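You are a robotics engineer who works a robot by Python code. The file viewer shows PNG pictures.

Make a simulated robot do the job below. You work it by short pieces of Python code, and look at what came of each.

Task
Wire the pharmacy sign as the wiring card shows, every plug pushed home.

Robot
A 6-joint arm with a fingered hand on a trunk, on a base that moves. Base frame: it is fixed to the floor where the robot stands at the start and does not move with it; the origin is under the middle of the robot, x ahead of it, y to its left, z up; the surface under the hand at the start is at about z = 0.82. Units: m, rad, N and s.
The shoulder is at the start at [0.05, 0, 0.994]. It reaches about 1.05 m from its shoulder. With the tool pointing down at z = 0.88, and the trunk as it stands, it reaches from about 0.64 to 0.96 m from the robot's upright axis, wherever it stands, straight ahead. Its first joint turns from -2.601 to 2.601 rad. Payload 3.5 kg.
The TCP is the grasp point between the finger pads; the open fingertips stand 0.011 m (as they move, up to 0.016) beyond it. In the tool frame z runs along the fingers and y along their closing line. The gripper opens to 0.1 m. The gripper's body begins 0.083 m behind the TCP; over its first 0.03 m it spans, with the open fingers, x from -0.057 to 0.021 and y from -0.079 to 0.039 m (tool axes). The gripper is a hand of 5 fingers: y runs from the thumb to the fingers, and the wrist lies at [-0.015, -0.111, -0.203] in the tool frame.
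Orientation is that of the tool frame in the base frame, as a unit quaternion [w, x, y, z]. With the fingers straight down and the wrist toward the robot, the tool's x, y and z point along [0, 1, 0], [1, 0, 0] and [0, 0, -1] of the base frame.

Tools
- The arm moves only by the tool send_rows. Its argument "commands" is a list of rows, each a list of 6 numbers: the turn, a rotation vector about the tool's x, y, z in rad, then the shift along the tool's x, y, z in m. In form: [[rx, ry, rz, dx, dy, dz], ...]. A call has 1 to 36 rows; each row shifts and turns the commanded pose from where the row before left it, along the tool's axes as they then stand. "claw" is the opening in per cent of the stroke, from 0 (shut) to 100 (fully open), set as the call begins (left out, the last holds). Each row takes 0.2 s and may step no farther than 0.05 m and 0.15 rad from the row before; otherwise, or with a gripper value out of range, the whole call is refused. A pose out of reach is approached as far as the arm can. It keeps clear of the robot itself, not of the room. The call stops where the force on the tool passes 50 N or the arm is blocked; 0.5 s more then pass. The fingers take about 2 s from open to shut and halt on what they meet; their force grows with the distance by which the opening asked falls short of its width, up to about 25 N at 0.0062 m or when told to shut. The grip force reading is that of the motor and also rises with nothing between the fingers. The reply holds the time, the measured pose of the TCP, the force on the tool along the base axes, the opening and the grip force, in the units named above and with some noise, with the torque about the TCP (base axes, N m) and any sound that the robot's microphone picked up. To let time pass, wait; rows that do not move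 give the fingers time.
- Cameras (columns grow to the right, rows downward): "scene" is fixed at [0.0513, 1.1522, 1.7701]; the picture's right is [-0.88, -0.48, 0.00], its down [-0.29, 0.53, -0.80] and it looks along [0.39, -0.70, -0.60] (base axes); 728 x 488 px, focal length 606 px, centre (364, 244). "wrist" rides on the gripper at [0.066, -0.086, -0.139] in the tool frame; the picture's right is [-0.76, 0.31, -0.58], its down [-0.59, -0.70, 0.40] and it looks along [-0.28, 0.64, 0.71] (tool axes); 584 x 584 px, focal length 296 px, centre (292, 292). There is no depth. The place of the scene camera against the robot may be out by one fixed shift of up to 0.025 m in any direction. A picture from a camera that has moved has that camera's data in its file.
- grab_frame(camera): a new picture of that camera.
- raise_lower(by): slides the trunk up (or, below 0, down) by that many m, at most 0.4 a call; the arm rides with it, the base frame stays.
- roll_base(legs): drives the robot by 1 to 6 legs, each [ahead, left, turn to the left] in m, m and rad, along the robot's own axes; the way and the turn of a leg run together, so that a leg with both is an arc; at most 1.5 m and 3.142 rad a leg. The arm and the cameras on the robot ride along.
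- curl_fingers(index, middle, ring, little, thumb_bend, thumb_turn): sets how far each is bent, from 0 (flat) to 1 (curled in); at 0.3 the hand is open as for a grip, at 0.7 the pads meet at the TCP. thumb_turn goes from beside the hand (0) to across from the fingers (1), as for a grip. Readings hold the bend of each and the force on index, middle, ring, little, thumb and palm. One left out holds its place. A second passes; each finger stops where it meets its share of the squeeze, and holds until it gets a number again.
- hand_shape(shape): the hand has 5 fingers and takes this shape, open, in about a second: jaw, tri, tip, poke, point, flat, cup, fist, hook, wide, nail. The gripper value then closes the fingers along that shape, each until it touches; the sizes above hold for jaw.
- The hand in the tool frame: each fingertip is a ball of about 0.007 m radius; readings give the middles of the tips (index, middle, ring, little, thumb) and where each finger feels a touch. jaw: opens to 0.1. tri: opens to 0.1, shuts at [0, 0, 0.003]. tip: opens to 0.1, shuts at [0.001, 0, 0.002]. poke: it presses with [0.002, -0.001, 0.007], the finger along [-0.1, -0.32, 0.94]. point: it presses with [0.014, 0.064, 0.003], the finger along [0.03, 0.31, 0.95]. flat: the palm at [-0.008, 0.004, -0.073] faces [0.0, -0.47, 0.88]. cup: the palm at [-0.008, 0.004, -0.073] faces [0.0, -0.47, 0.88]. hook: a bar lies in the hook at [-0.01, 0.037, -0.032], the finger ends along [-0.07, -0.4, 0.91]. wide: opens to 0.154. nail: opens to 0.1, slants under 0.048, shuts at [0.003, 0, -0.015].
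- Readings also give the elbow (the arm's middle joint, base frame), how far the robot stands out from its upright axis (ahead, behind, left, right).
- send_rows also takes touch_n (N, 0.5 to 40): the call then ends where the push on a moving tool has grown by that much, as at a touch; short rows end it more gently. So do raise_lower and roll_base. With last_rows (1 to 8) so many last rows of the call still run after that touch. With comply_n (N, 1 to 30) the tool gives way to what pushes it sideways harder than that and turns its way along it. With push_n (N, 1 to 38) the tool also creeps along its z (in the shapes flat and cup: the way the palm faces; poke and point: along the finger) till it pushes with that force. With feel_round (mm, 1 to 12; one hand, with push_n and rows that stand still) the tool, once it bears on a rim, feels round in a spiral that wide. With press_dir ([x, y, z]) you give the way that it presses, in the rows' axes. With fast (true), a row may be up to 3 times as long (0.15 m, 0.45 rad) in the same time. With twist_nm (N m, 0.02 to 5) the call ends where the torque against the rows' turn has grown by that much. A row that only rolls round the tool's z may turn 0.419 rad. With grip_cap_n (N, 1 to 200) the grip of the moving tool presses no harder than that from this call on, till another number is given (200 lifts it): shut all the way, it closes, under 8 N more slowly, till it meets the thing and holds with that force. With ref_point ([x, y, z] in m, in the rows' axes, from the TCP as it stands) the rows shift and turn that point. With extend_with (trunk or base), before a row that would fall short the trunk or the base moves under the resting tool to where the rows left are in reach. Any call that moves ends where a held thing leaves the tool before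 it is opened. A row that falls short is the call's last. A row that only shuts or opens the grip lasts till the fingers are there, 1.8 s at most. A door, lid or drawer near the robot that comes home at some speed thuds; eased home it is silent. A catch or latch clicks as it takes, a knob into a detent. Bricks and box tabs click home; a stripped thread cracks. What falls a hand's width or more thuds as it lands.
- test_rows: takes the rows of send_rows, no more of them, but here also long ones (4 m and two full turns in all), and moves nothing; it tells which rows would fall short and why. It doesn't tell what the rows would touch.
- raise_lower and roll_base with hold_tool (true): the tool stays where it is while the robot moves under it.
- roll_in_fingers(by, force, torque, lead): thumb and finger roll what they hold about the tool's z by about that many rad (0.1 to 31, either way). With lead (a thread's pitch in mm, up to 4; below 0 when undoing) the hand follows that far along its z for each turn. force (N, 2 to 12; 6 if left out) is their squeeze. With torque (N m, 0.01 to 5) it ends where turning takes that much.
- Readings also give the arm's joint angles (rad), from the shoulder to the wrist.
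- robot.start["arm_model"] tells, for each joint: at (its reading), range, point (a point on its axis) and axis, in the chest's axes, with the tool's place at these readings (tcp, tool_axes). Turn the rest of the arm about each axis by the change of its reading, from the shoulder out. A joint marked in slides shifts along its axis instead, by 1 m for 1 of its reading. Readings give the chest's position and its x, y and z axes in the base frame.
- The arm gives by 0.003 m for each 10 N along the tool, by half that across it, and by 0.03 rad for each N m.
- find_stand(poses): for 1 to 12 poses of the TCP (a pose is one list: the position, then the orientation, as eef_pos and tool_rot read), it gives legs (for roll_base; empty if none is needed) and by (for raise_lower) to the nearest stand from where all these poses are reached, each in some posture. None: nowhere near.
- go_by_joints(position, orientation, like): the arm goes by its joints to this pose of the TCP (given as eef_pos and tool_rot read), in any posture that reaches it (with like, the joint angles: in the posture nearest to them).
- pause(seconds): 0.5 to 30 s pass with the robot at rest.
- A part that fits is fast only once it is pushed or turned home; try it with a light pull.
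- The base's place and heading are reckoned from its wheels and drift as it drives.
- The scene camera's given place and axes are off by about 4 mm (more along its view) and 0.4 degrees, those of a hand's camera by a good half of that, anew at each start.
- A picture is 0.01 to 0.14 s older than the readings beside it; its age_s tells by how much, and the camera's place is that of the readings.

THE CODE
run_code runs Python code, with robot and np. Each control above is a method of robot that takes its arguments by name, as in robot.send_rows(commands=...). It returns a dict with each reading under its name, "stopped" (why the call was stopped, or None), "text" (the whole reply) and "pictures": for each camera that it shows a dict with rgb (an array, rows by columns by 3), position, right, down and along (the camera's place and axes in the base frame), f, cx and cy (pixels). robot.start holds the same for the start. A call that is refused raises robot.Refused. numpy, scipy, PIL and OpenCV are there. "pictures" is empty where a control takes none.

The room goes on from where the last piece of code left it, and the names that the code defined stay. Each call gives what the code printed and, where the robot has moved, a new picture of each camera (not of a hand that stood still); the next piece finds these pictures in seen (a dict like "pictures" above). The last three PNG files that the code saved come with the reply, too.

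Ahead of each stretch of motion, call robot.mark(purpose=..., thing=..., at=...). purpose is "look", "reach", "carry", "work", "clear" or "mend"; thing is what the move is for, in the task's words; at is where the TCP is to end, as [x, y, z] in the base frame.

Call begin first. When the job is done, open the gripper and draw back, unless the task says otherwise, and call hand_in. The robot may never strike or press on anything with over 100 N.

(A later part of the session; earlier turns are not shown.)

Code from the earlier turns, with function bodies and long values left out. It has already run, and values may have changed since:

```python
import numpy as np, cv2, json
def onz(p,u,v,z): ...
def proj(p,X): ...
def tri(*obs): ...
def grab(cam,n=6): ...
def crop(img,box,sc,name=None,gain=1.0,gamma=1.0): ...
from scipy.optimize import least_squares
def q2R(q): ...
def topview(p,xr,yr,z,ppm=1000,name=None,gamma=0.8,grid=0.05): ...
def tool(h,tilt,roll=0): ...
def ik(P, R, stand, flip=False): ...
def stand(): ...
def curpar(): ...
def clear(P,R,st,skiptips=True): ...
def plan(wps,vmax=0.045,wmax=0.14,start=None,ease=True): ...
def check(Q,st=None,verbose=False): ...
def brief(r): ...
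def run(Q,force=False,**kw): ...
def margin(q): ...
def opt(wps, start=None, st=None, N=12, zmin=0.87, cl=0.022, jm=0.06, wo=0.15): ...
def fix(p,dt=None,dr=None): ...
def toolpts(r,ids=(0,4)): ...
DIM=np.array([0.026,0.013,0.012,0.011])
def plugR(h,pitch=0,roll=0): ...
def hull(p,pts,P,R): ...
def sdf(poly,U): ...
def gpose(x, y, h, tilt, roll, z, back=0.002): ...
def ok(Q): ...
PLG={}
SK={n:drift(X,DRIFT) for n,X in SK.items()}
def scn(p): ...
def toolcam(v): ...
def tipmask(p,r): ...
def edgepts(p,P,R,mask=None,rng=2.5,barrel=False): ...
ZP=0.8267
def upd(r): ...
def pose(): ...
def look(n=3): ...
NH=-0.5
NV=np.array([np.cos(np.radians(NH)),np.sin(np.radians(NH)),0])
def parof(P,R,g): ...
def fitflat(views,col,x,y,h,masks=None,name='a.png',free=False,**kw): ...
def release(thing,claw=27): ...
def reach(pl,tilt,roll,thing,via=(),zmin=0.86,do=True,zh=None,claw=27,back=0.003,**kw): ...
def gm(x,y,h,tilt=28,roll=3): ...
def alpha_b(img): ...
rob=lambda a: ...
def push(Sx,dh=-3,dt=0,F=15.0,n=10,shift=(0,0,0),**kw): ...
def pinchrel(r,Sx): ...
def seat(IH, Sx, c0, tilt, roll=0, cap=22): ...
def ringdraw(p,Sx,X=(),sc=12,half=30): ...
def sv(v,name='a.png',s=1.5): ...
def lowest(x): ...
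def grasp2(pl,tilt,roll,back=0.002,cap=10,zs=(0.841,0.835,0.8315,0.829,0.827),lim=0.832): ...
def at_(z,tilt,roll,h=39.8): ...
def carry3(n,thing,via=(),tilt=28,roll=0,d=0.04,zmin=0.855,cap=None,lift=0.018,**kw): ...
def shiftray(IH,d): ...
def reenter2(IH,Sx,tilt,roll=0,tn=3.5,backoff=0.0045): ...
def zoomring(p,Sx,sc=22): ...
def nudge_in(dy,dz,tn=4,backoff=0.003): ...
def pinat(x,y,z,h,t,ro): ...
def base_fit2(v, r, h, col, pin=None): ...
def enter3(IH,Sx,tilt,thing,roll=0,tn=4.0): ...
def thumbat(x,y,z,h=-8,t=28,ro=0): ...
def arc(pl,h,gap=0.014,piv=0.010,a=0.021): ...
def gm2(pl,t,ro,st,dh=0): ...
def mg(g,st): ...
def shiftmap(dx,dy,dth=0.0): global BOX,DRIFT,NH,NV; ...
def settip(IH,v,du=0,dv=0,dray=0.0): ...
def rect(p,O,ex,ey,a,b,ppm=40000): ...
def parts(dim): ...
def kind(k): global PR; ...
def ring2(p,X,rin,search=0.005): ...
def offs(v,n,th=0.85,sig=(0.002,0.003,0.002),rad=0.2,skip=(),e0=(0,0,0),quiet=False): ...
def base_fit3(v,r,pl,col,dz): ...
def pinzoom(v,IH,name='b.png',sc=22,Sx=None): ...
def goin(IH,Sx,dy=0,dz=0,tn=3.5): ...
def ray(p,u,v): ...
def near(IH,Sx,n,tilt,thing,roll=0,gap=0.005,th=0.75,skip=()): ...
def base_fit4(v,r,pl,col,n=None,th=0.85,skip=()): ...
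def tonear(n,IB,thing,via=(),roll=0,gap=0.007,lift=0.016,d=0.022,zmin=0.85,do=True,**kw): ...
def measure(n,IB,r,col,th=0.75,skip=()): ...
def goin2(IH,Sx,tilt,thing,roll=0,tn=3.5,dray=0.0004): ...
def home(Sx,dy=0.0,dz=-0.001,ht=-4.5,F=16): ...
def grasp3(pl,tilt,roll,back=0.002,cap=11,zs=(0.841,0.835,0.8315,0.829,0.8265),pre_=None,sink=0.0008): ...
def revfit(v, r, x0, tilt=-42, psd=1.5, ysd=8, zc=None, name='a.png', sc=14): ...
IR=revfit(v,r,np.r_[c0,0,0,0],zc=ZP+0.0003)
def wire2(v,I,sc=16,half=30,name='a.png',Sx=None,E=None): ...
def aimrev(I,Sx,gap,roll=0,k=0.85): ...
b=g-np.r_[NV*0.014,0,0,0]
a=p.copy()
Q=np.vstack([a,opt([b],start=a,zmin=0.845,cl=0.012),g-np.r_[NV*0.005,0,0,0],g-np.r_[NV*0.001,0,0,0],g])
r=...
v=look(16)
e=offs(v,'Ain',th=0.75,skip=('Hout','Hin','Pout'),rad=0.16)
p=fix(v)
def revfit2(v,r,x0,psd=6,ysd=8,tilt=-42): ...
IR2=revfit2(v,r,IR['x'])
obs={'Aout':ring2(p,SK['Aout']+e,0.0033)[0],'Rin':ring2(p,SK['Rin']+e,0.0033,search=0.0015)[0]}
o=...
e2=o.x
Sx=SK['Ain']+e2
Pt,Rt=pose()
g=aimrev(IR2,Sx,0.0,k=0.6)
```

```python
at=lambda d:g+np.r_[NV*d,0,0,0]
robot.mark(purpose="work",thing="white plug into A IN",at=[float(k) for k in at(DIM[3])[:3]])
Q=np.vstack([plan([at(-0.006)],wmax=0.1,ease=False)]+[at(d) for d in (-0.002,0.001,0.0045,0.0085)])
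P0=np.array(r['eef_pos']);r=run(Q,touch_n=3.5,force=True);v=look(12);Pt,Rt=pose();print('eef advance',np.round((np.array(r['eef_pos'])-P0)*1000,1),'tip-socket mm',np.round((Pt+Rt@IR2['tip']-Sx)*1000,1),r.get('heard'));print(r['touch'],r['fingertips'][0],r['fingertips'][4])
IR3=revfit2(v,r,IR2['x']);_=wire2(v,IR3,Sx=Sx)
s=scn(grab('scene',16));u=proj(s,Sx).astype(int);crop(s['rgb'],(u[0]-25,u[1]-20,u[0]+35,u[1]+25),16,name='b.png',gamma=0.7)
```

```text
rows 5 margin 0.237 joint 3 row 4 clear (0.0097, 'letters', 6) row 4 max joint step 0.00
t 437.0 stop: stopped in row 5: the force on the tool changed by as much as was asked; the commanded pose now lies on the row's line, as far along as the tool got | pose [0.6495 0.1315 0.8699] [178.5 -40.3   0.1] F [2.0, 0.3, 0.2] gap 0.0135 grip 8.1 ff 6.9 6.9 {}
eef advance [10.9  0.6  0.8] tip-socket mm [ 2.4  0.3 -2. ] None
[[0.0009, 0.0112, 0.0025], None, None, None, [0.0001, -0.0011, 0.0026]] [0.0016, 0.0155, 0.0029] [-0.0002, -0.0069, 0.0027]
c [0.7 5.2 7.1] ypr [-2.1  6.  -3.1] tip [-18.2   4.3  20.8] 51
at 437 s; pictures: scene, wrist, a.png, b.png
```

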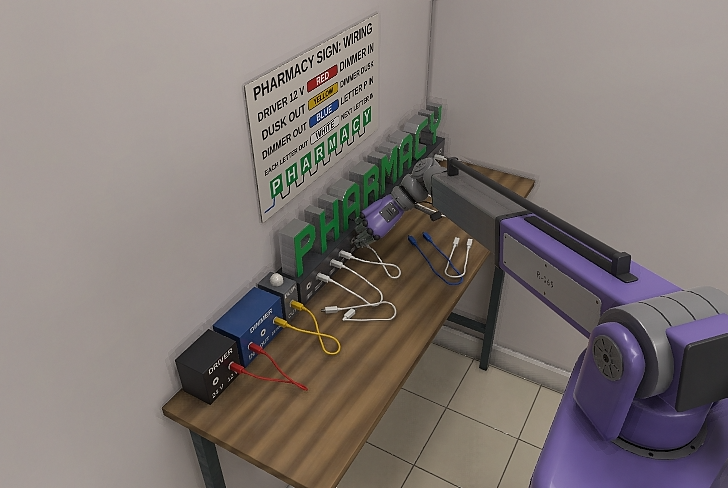

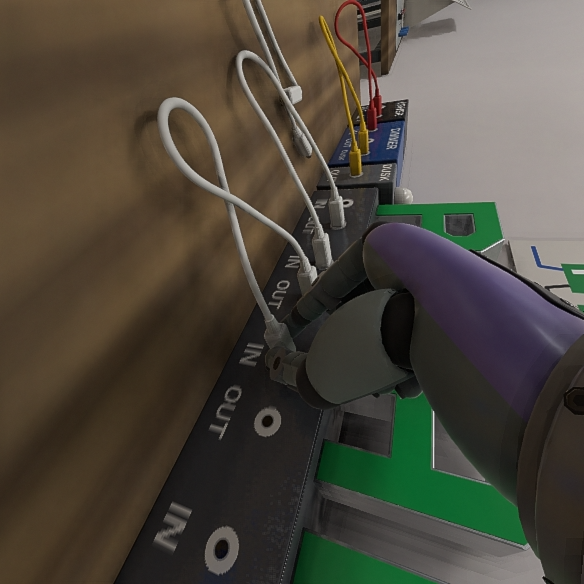

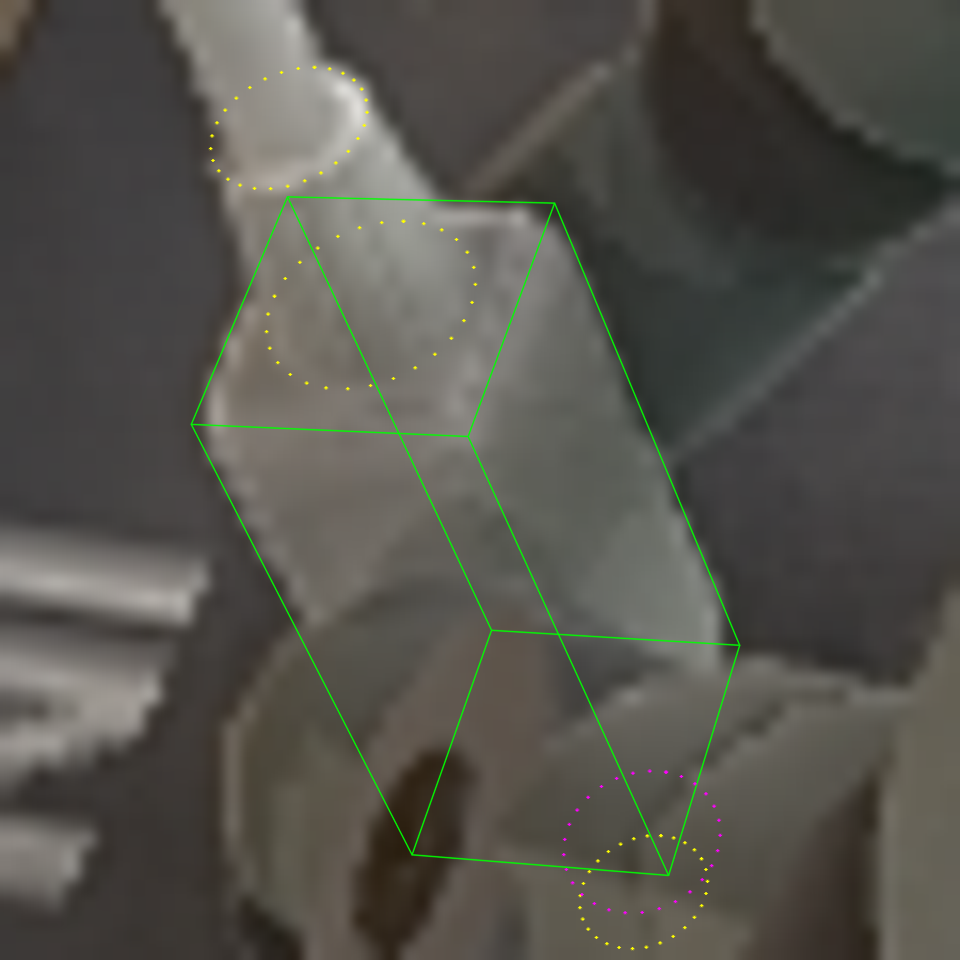

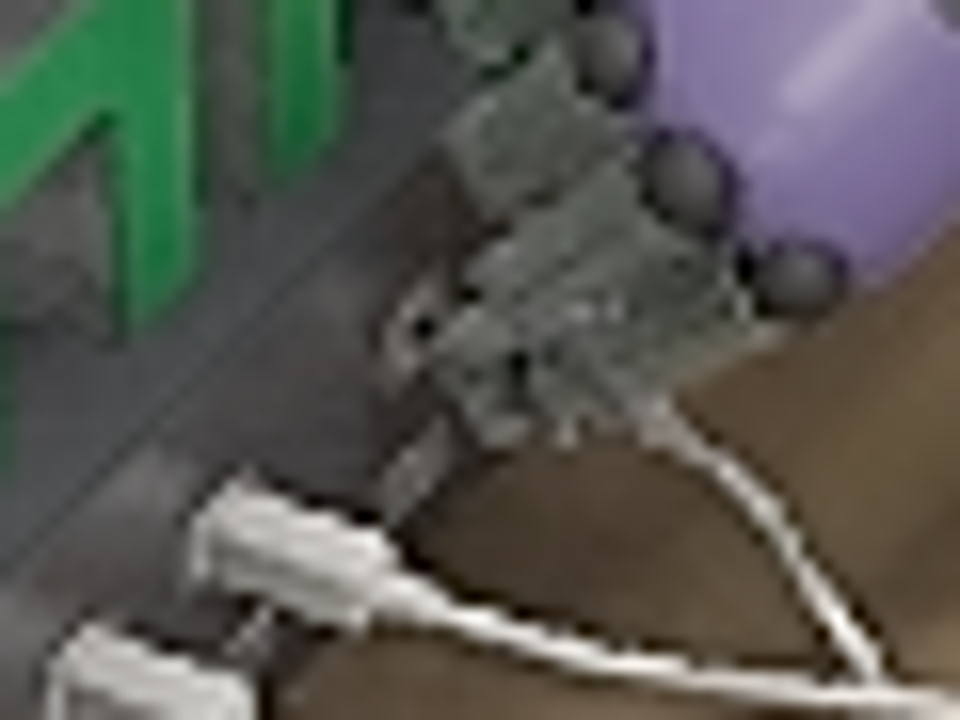

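```python
def rings(v,names,e0,srch=0.002):
    p=fix(v);e=np.array(e0,float)
    for it in range(2):
        obs={}
        for k in names:
            for s_ in (0.005,0.003,0.002,0.001):
                u,c,_=ring2(p,SK[k]+e,0.0033,search=s_)
                if u is not None and c>0.75: obs[k]=u;break
        o=least_squares(lambda d:np.r_[np.concatenate([(proj(p,SK[k]+d)-u)/0.25 for k,u in obs.items()]),d/0.003],e,x_scale=0.001);e=o.x
    print('offset',np.round(e*1000,1),list(obs),np.round(o.fun[:-3],1));return e
e3=rings(v,('Aout','Rin'),e2+[0,0,-0.002]);S3=SK['Ain']+e3
for I in (IR2,IR3): print(np.round((Pt+Rt@I['tip']-S3)*1000,1))
print('pinch',np.round((Pt+Rt@((np.array(r['touch'][0])+r['touch'][4])/2)-S3)*1000,1))
_=wire2(v,IR3,Sx=S3,half=34,sc=14)
# the same socket, empty, for comparison in the scene picture
u=proj(s,S3);print(u)
```

```text
offset [-0.1 -0.7 -0.6] ['Aout'] [ 0. -0.]
[ 4.8  0.6 -1.6]
[ 5.1 -0.6  0.2]
pinch [-20.9   0.8   2. ]
[353.153  240.6032]
at 437 s; pictures: a.png
```

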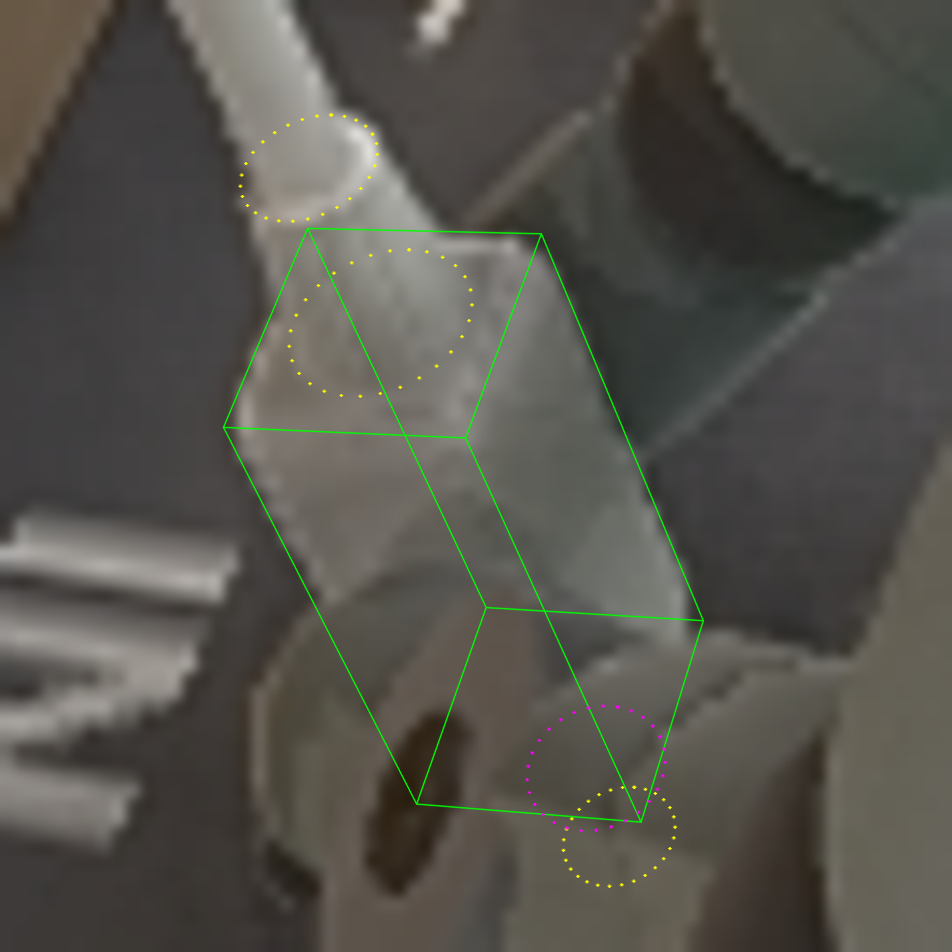

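```python
def holec(v,u,rad=9):
    g=v['rgb'].mean(2);u=np.array(u,float)
    for it in range(4):
        Y,X=np.mgrid[:584,:584]+0.5;m=np.hypot(X-u[0],Y-u[1])<rad;hi=np.percentile(g[m],90);lo=g[m].min();w=np.clip(((hi+lo)/2+0.2*(hi-lo)-g)/(0.4*(hi-lo)),0,1)*m;u=np.array([(w*X).sum(),(w*Y).sum()])/w.sum()
    return u
p=fix(v);obs={'Aout':holec(v,proj(p,SK['Aout']+e3),9),'Rin':holec(v,proj(p,SK['Rin']+e3),14)};print(obs,ring2(p,SK['Aout']+e3,0.0033)[0])
o=least_squares(lambda d:np.r_[np.concatenate([(proj(p,SK[k]+d)-u)/0.3 for k,u in obs.items()]),d/0.003],e3,x_scale=0.001);e3=o.x;print(np.round(e3*1000,1),np.round(o.fun,1));S3=SK['Ain']+e3
print(np.round((Pt+Rt@IR3['tip']-S3)*1000,1),'eef-frame',np.round((np.array(r['eef_pos'])+q2R(r['tool_rot'])@IR3['tip']-SK['Ain'])*1000,1))
```

```text
{'Aout': array([267.5067, 421.299 ]), 'Rin': array([221.6155, 549.2483])} [267.6127 421.4927]
[ 1.3 -0.2 -1.2] [ 0.6  0.1 -0.4 -0.1  0.4 -0.1 -0.4]
[ 3.8 -1.1  0.7] eef-frame [4.1 0.3 1.7]
at 437 s; pictures: none, as the robot has not moved
```

```python
r,v=push(S3,dh=0,shift=(0,-0.0003,0.0005),F=16,grip_cap_n=22,claw=0);pinchrel(r,S3);print(r['touch'],r['fingertips'][0],r['fingertips'][4],r.get('heard'))
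crop(v['rgb'],(215,285,335,395),8,name='a.png',gamma=0.8)
```

```text
rows 10 margin 0.257 joint 3 row 2 clear (0.0151, 'base', 5) row 0 max joint step 0.00
t 439.4 stop: None | pose [0.6587 0.1296 0.8709] [179.  -40.1   0.1] F [-15.1, 2.3, -2.4] gap 0.0069 grip 21.8 ff 22.8 21.1 {'mean force': [-10.84, 1.81, 0.7], 'heard': 'snap'}
pinch-socket mm [-13.7   0.6   5. ]
[[0.0014, 0.0102, 0.0026], None, None, None, [0.0013, -0.0008, 0.0028]] [0.0007, 0.0139, 0.0029] [0.0011, -0.0061, 0.004] snap
at 439 s; pictures: scene, wrist, a.png
```

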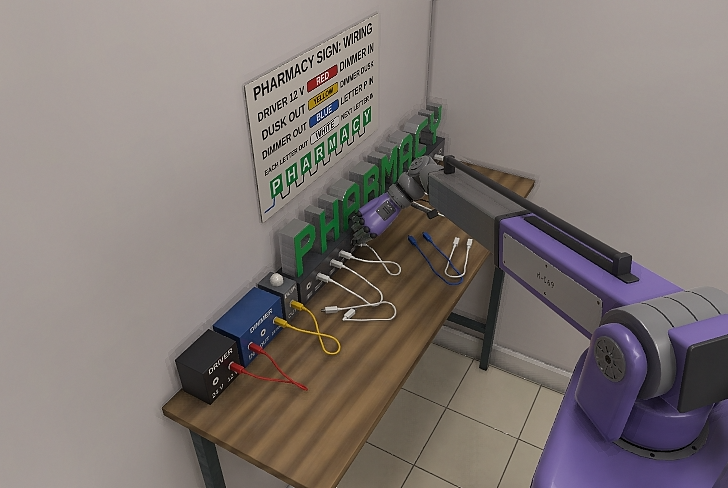

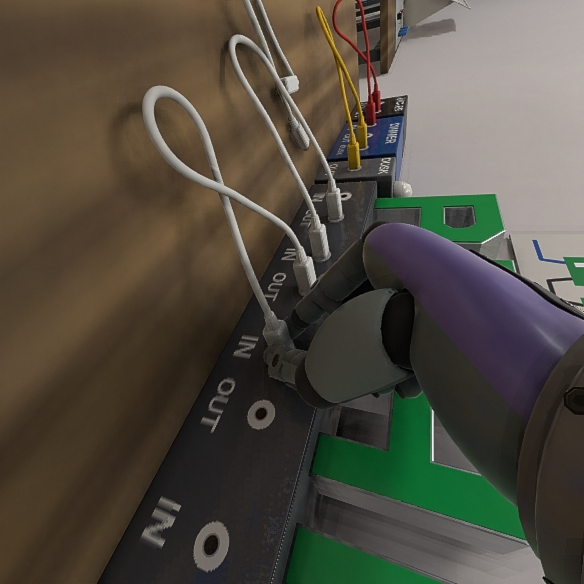

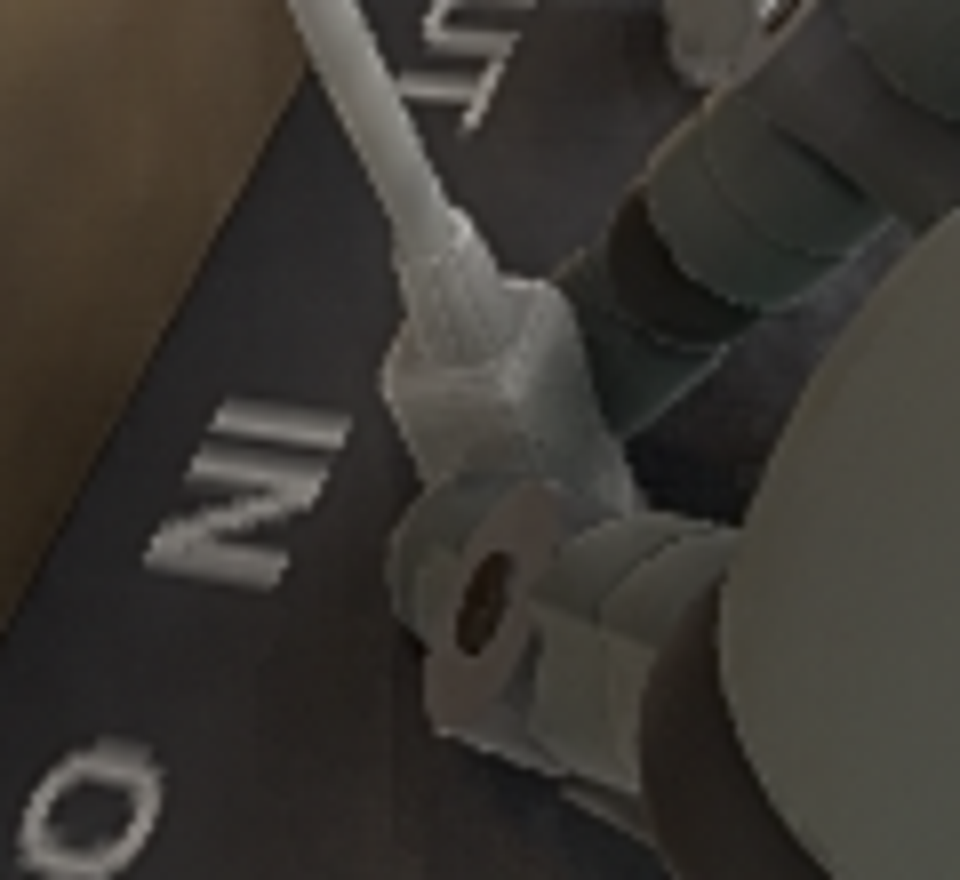

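```python
r=release("white plug in A IN",claw=27);v=look(6)
s=scn(grab('scene',16));topview(s,(0.37,0.70),(-0.16,0.40),ZP,2200,'b.png');print(PLG)
for n_ in ('Aout','Rin','Pin','dOUT'):
    g=gpose(SK[n_][0]-0.0135,SK[n_][1],180,-41,0,SK[n_][2]+0.003,back=0);q=ik(g[:3],tool(*g[3:]),stand());print(n_,np.round(q,2),np.round(margin(q),2),clear(g[:3],tool(*g[3:]),stand()))
print(gm(0.430,-0.042,103,-42,2),gm(0.430,-0.042,-77,28,2))
```

```text
t 442.9 stop: None | pose [0.6521 0.1312 0.8949] [178.6 -40.5   0.2] F [-0.9, -0.4, -0.6] gap 0.0253 grip 0.0 ff 0.0 0.0 {}
{'WA1': array([  0.4688,   0.6181, 151.2042]), 'WA2': array([  0.4919,   0.6554, 150.4386]), 'WB1': array([  0.5425,   0.4416, 244.6421]), 'WB2': array([  0.5798,   0.4228, 244.9839]), 'WC1': array([ 0.6221,  0.3477, 12.    ]), 'WC2': array([0.637 , 0.3064, 2.    ]), 'WD1': array([  0.4705,   0.4215, 132.1992]), 'WD2': array([  0.4393,   0.3903, 130.819 ]), 'WE1': array([  0.4594,   0.276 , 198.0882]), 'WE2': array([  0.5132,   0.2353, 238.8309]), 'WG1': array([ 0.4956, -0.1236, 96.5581]), 'WG2': array([ 0.4506, -0.1236, 79.2804]), 'WF1': array([  0.462 ,  -0.0311, -80.8239]), 'WF2': array([  0.4303,  -0.0422, -76.6457]), 'Y1': array([ 0.6014,  0.2276, 72.3459]), 'Y2': array([ 0.6413,  0.2147, 72.3481]), 'B1': array([  0.5633,   0.0156, -37.8445]), 'B2': array([  0.5365,  -0.0164, -35.0175]), 'R1': array([  0.488 ,  -0.2947, 193.    ]), 'R2': array([  0.4977,  -0.3354, 193.    ])}
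Aout [ 0.77  1.34  0.    0.31  0.93 -1.48 -2.75] [0.09 3.  ] (0.01, 'letters', 6)
Rin [ 0.82  1.35  0.    0.35  0.92 -1.53 -2.78] [-0.11  3.  ] (0.0105, 'letters', 6)
Pin [ 0.5   1.29  0.    0.18  0.97 -1.24 -2.64] [0.36 6.  ] (0.008, 'letters', 6)
dOUT [ 0.23  1.27  0.    0.12  0.99 -1.01 -2.51] [0.49 6.  ] (0.0036, 'boxes', 5)
 0.54  0.57/1 c0.016  0.42  0.44/6 c0.017
at 443 s; pictures: scene, wrist, b.png
```

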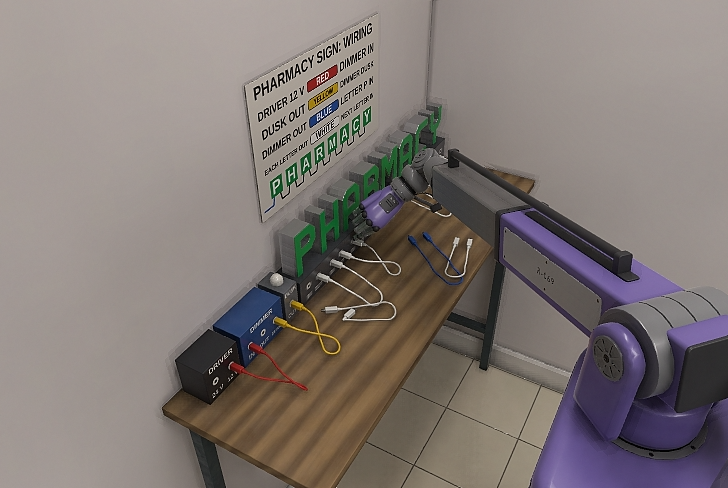

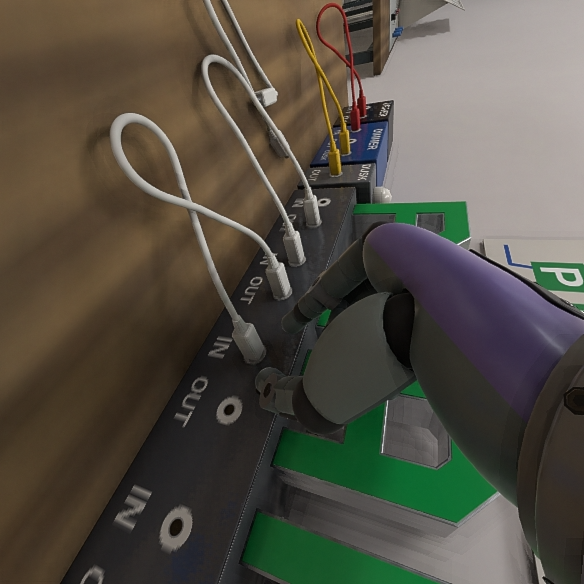

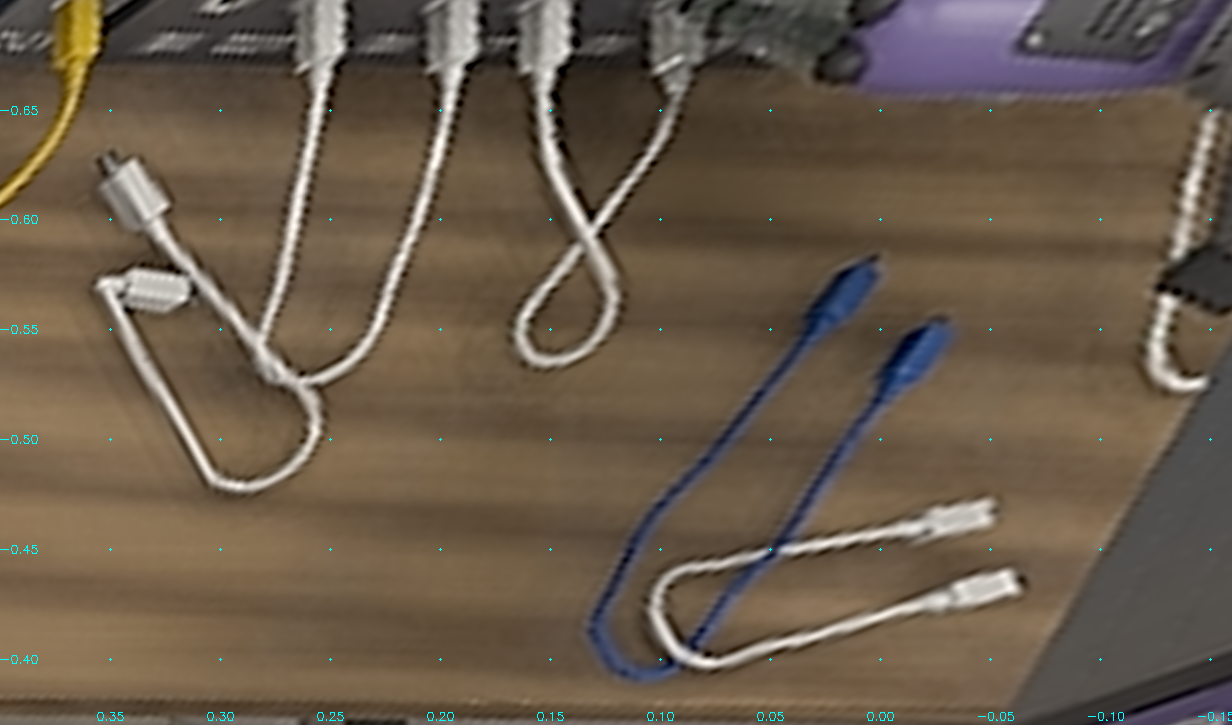

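```python
pl=PLG['WF2'].copy();via=[[0.59,0.105,0.905,140,-25,1],[0.50,0.03,0.90,30,10,2]]
Q=reach(pl,28,2,'',via=via,do=False,back=0.002,zmin=0.864);check(Q);print(np.round(Q[::3],3));print(ok(Q))
```

```text
rows 36 margin 0.340 joint 3 row 0 clear (0.019, 'letters', 6) row 0 max joint step 0.20
[[  0.644   0.126   0.895 174.049 -38.672   0.297]
 [  0.607   0.113   0.903 152.24  -29.654   0.793]
 [  0.579   0.099   0.905 130.172 -21.423   1.134]
 [  0.558   0.084   0.904 108.047 -13.45    1.424]
 [  0.54    0.068   0.904  85.838  -5.798   1.68 ]
 [  0.524   0.053   0.902  63.45    1.266   1.877]
 [  0.508   0.037   0.901  40.799   7.463   1.986]
 [  0.491   0.022   0.899  17.864  12.631   2.   ]
 [  0.475   0.007   0.894  -5.195  17.304   2.   ]
 [  0.46   -0.008   0.886 -28.366  21.474   2.   ]
 [  0.445  -0.023   0.877 -51.66   25.026   2.   ]
 [  0.432  -0.036   0.868 -73.515  27.679   2.   ]]
True
at 443 s; pictures: scene, wrist
```

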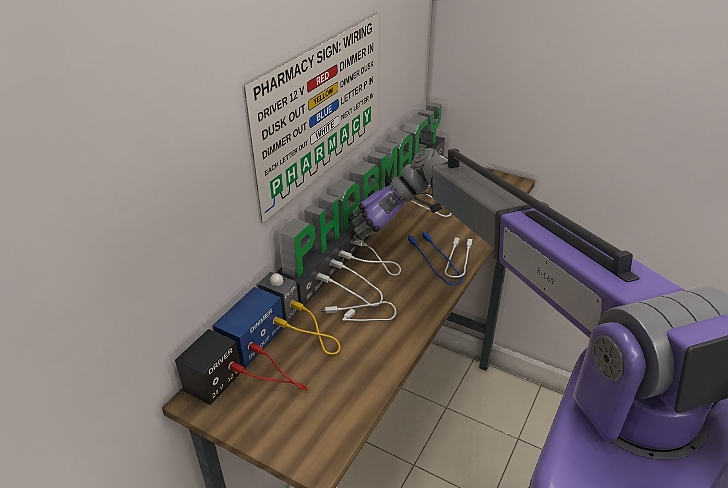

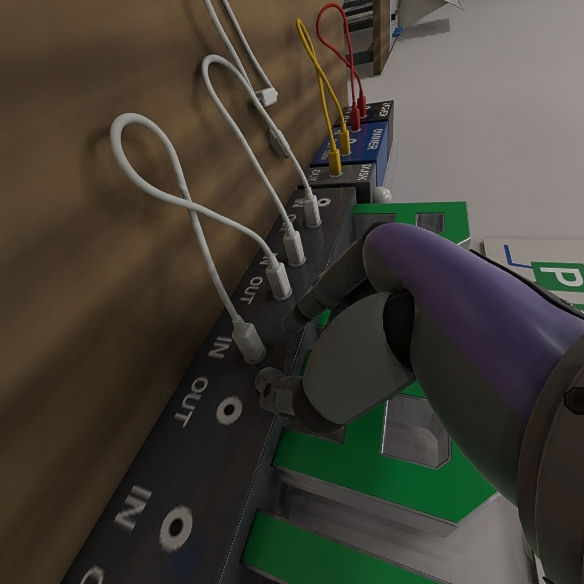

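```python
r=reach(pl,28,2,"white lead's first plug (A–R link)",via=via,back=0.002,zmin=0.864)
v=look(8);pf=fitflat([fix(v)],'w',*pl)
```

```text
rows 36 margin 0.340 joint 3 row 0 clear (0.019, 'letters', 6) row 0 max joint step 0.20
rows 36 margin 0.340 joint 3 row 0 clear (0.019, 'letters', 6) row 0 max joint step 0.20
t 451.1 stop: None | pose [ 0.4319 -0.0368  0.8539] [-76.4  27.7   1.7] F [0.0, 0.4, -0.3] gap 0.0253 grip 0.1 ff 0.0 0.0 {}
flat [ 0.433  -0.0448  0.8267] [-77.6  -0.   -0. ]
at 451 s; pictures: scene, wrist, a.png
```

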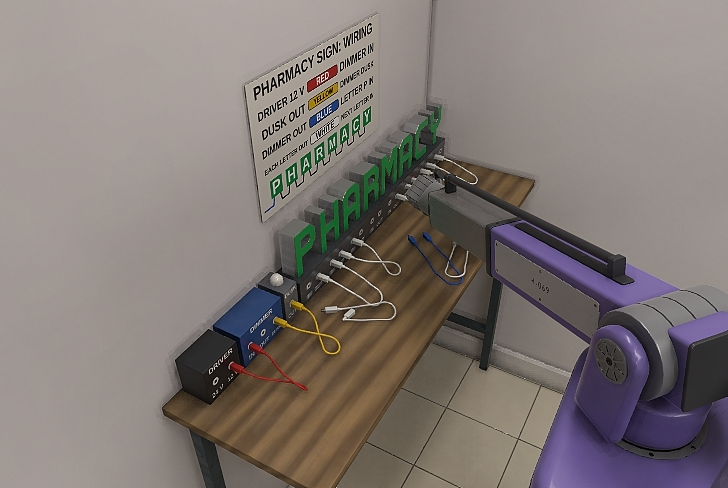

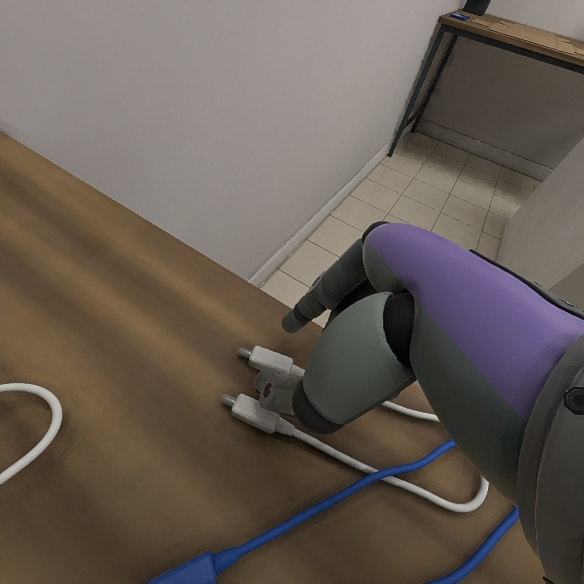

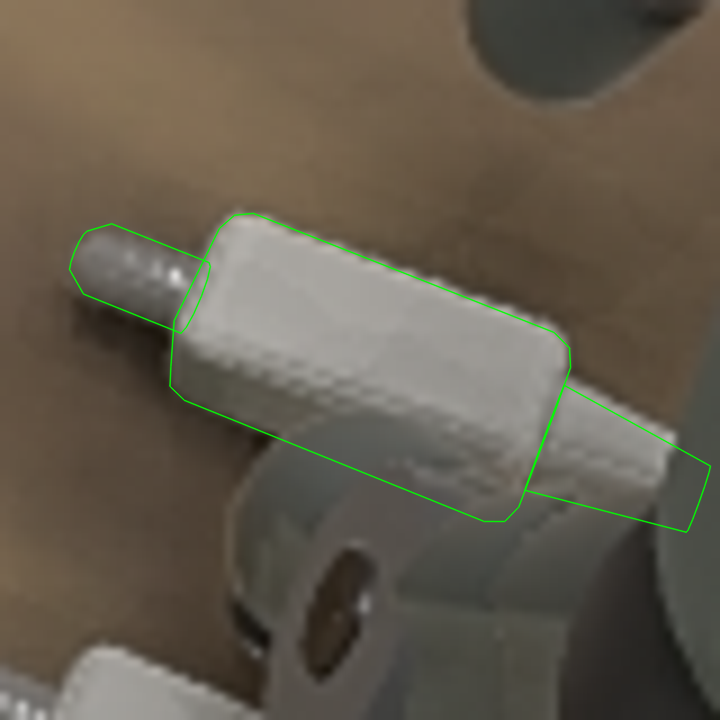

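```python
print(r['fingertips'][0],r['fingertips'][4]);pf1=fitflat([fix(v)],'w',*PLG['WF1'],name='b.png')
def grasp4(pl,tilt,roll,back=0.002,cap=11,zs=(0.841,0.835,0.8315,0.829,0.8265),sink=0.0005,claw=None,side=0.0):
    pl=np.array(pl,float);h=np.radians(pl[2]);pl[:2]+=side*np.array([-np.sin(h),np.cos(h)])
    Q=np.array([gpose(*pl,tilt,roll,z,back) for z in zs]);p=curpar()
    if np.abs(p[3:]-Q[0,3:]).max()>6:
        m=(p+Q[0])/2;m[:2]=0.3*p[:2]+0.7*Q[0,:2];m[2]=p[2]-0.002;Q=np.vstack([plan([m,Q[0]],ease=False),Q[1:]])
    r=run(Q,touch_n=2.5,force=True,**({} if claw is None else dict(claw=claw)));tp=toolpts(r);print('tips',tp[:,2])
    if tp[:,2].min()>0.832: raise Exception('tips stopped high')
    vg=look(2);dn=[float(k) for k in pose()[1].T@np.array([0,0,-sink])]
    r=upd(robot.send_rows(commands=[[0.0]*3+dn,[0.0]*6],claw=0,grip_cap_n=cap));brief(r);print(r.get('touch'),r['fingertips'][0],r['fingertips'][4])
    return r,vg
r,vg=grasp4(pf,28,2,back=0.003,cap=12,claw=22,side=-0.001);v=look(10);IB=base_fit4(v,r,pf,'w')
```

```text
[-0.0008, 0.0197, 0.0046] [0.0001, -0.0211, 0.0032]
flat [ 0.4645 -0.0337  0.8267] [-79.8   0.   -0.1]
rows 5 margin 0.414 joint 6 row 4 clear (0.0132, 'table', 5) row 4 max joint step 0.01
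t 453.1 stop: stopped in row 5: the force on the tool changed by as much as was asked; the commanded pose now lies on the row's line, as far along as the tool got | pose [ 0.4319 -0.0382  0.8322] [-77.6  28.1   2.3] F [0.2, 0.1, 0.4] gap 0.0252 grip 16.7 ff 9.9 9.9 {}
tips [0.8306 0.8333]
t 454.6 stop: None | pose [ 0.4315 -0.0382  0.8322] [-77.6  28.1   2.3] F [-0.4, 1.0, 3.7] gap 0.0081 grip 11.5 ff 11.9 11.4 {}
[[0.0011, 0.0087, 0.0034], None, None, None, [0.001, -0.004, 0.0018]] [0.0008, 0.0119, 0.0033] [-0.0006, -0.0097, 0.0022]
on table: c [1.4 1.4 6.7] tip [21.9  0.3 17.7] ypr [ 2.7 -0.2 -4.5] pinch in plug [-3.   0.3  2.9]
at 455 s; pictures: scene, wrist, b.png, a.png
```

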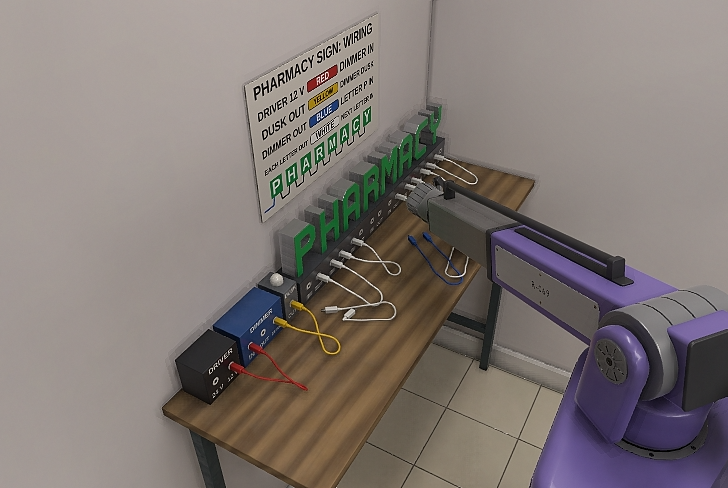

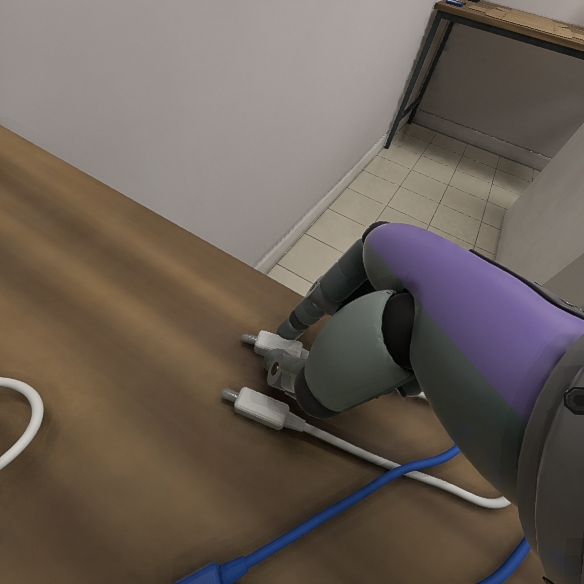

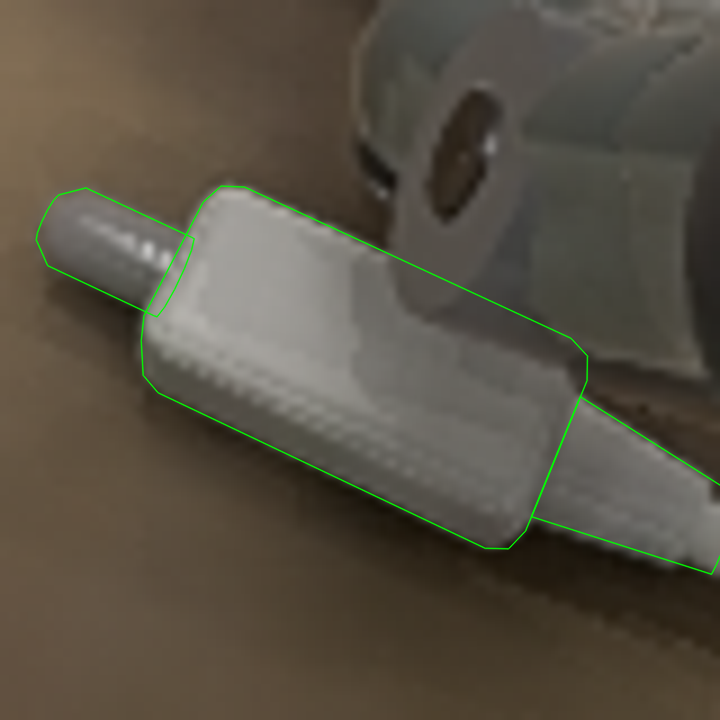

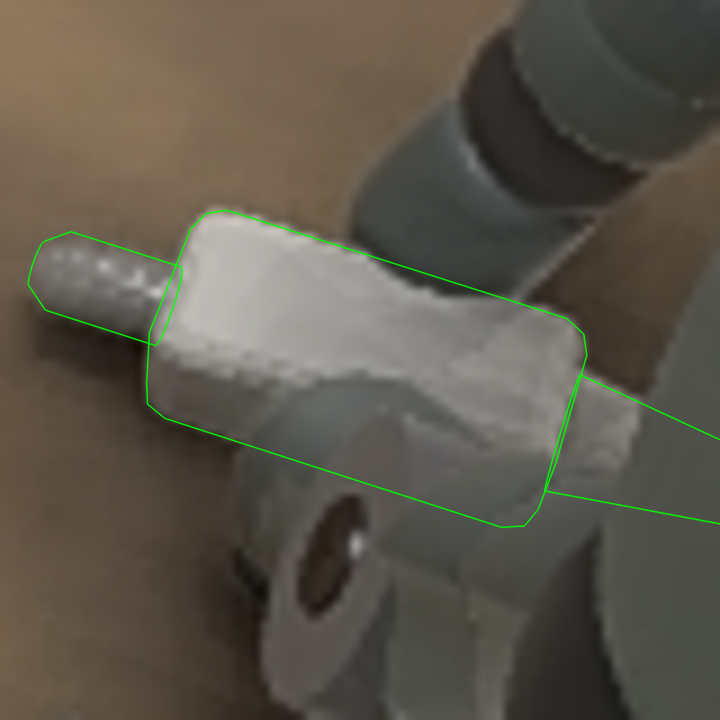

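```python
p=curpar();a=p.copy();a[2]+=0.012
W=[[0.436,-0.025,0.885,-76,28,2],[0.448,0.035,0.965,-72,28,1],[0.465,0.105,1.045,-66,28,0],[0.485,0.105,1.15,-60,28,0]]
Q=np.vstack([a,plan(W,start=a,vmax=0.028)])
if check(Q[1:]) and ok(Q):
    robot.mark(purpose="carry",thing="white lead, lifted free of the blue one",at=W[-1][:3]);r=run(Q,force=True);print(r['touch'],r['fingertips'][0],r['fingertips'][4])
v=look(8);s=scn(grab('scene',12));crop(s['rgb'],(340,130,520,310),5,name='b.png');crop(v['rgb'],(205,275,335,395),7,name='a.png',gamma=0.8)
```

```text
rows 15 margin 0.290 joint 5 row 14 clear (0.0434, 'table', 5) row 0 max joint step 0.05
rows 16 margin 0.290 joint 5 row 15 clear (0.0283, 'table', 5) row 0 max joint step 0.05
t 458.2 stop: None | pose [0.4858 0.1068 1.1478] [-59.9  27.9  -0.2] F [0.0, 0.3, 0.3] gap 0.0084 grip 11.9 ff 11.9 11.9 {}
[[0.0012, 0.0089, 0.0037], None, None, None, [0.0012, -0.0042, 0.0024]] [0.0008, 0.0119, 0.0033] [-0.0007, -0.0093, 0.0017]
at 464 s; pictures: scene, wrist, b.png, a.png
```

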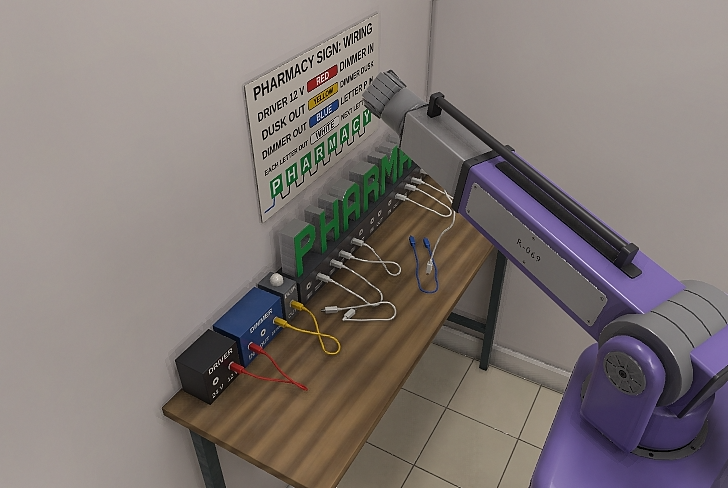

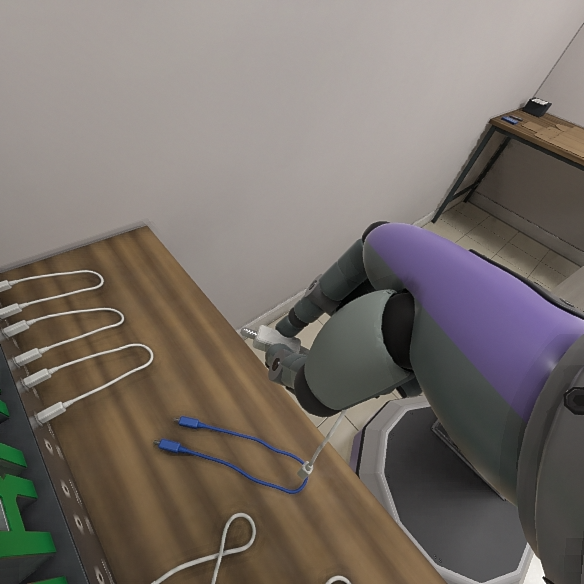

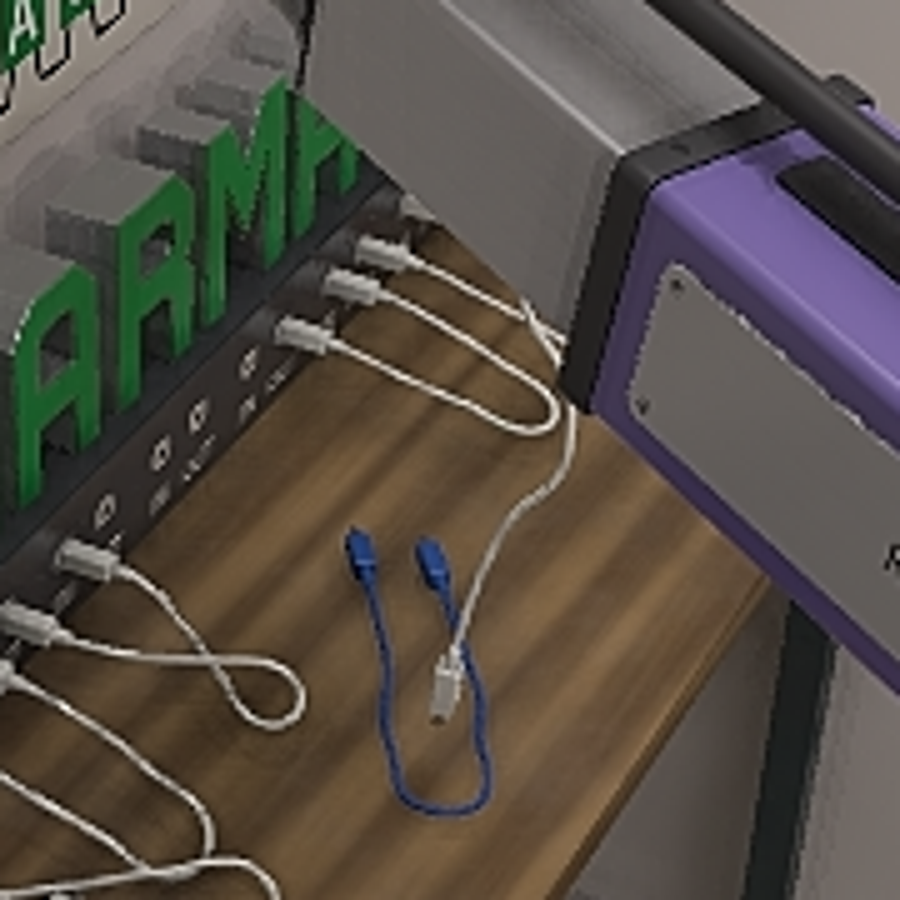

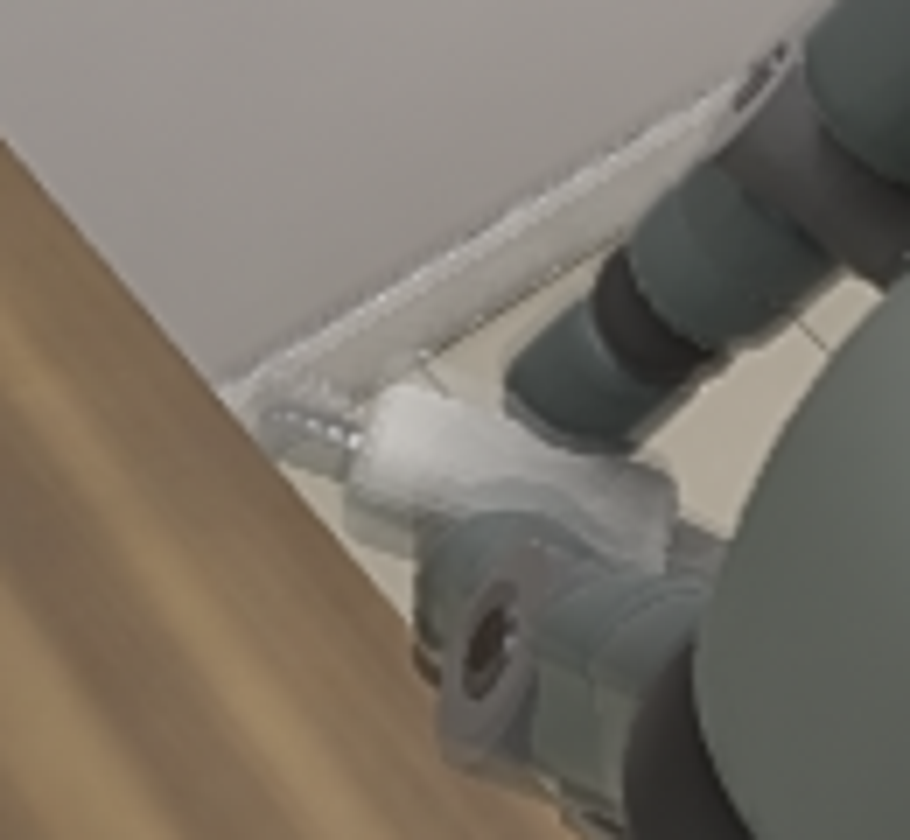

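```python
v=look(8);s=scn(grab('scene',8));p=fix(v);crop(v['rgb'],(280,400,360,490),8,name='a.png');topview(p,(0.38,0.68),(-0.2,0.22),ZP,2400,'b.png')
print('hang',tri((p,307,468),(s,340+446/5,130+688/5)),pose()[0])
for n_,u in (('B1',(170,446)),('B2',(188,423))):
    X=onz(p,*u,ZP);f_=fitflat([p],'b',X[0],X[1],-40,name=None);PLG[n_]=f_
```

```text
hang (array([0.4531, 0.1639, 0.8861]), [0.0014, 0.0014]) [0.486  0.1062 1.1484]
flat [0.5639 0.0194 0.8267] [-54.7  -0.   -0.3]
flat [0.5293 0.0067 0.8267] [-53.9  -0.   -0.2]
at 464 s; pictures: a.png, b.png
```

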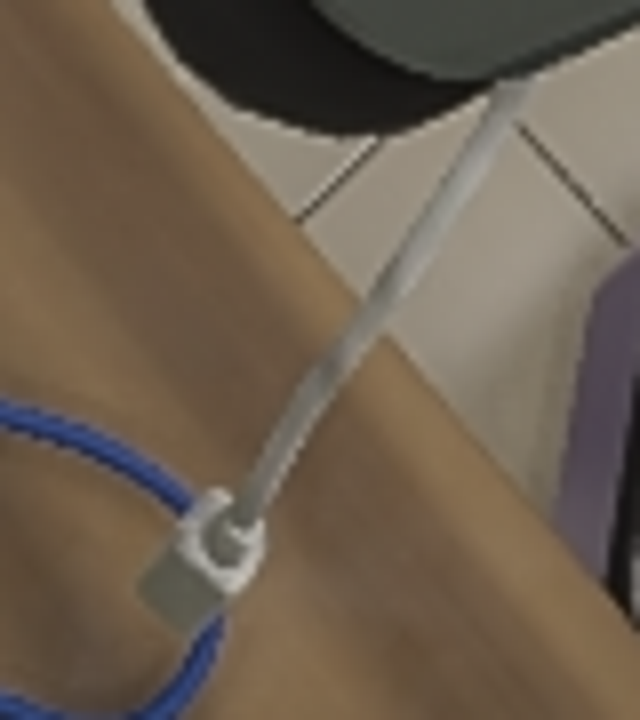

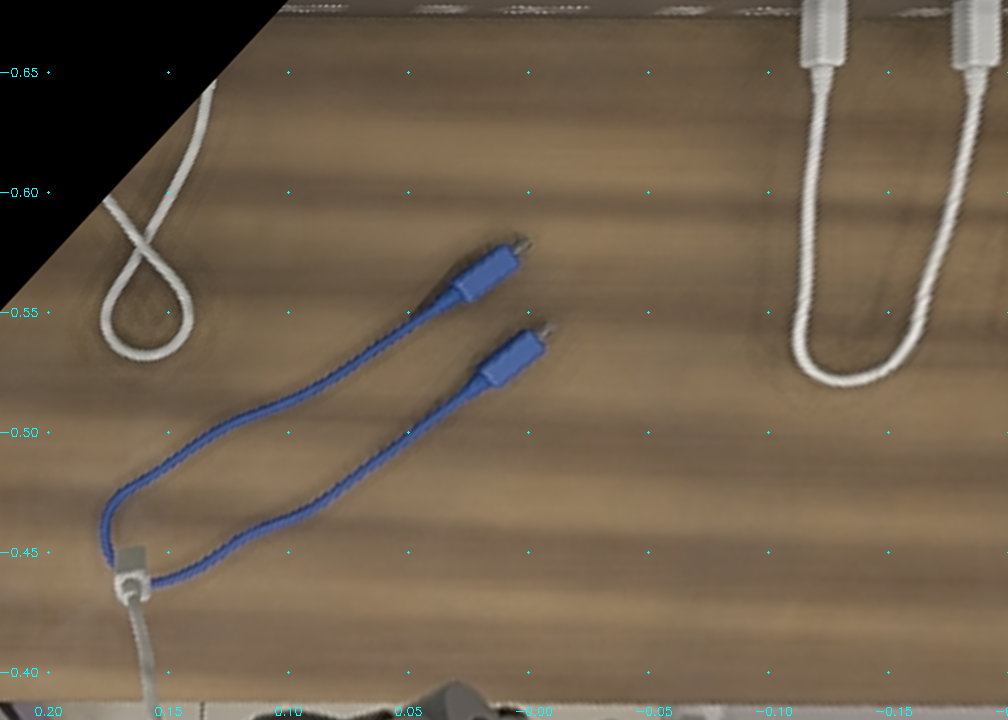

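```python
g=np.array([0.553,-0.135,1.122,-58,28,0]);m=np.array([0.52,-0.02,1.142,-59,28,0])
Q=plan([m,g],vmax=0.026)
if check(Q) and ok(Q):
    robot.mark(purpose="carry",thing="white lead (A–R link)",at=[float(k) for k in g[:3]]);r=run(Q)
v=look(8);s=scn(grab('scene',8));crop(s['rgb'],(360,150,520,310),5,name='b.png')
```

```text
rows 11 margin 0.083 joint 3 row 10 clear (0.1047, 'back', 14) row 10 max joint step 0.03
rows 11 margin 0.083 joint 3 row 10 clear (0.1047, 'back', 14) row 10 max joint step 0.03
t 467.6 stop: None | pose [ 0.5526 -0.1347  1.1237] [-57.8  28.2   0.1] F [0.6, -0.1, 0.0] gap 0.0096 grip 11.8 ff 10.6 10.6 {}
at 468 s; pictures: scene, wrist, b.png
```

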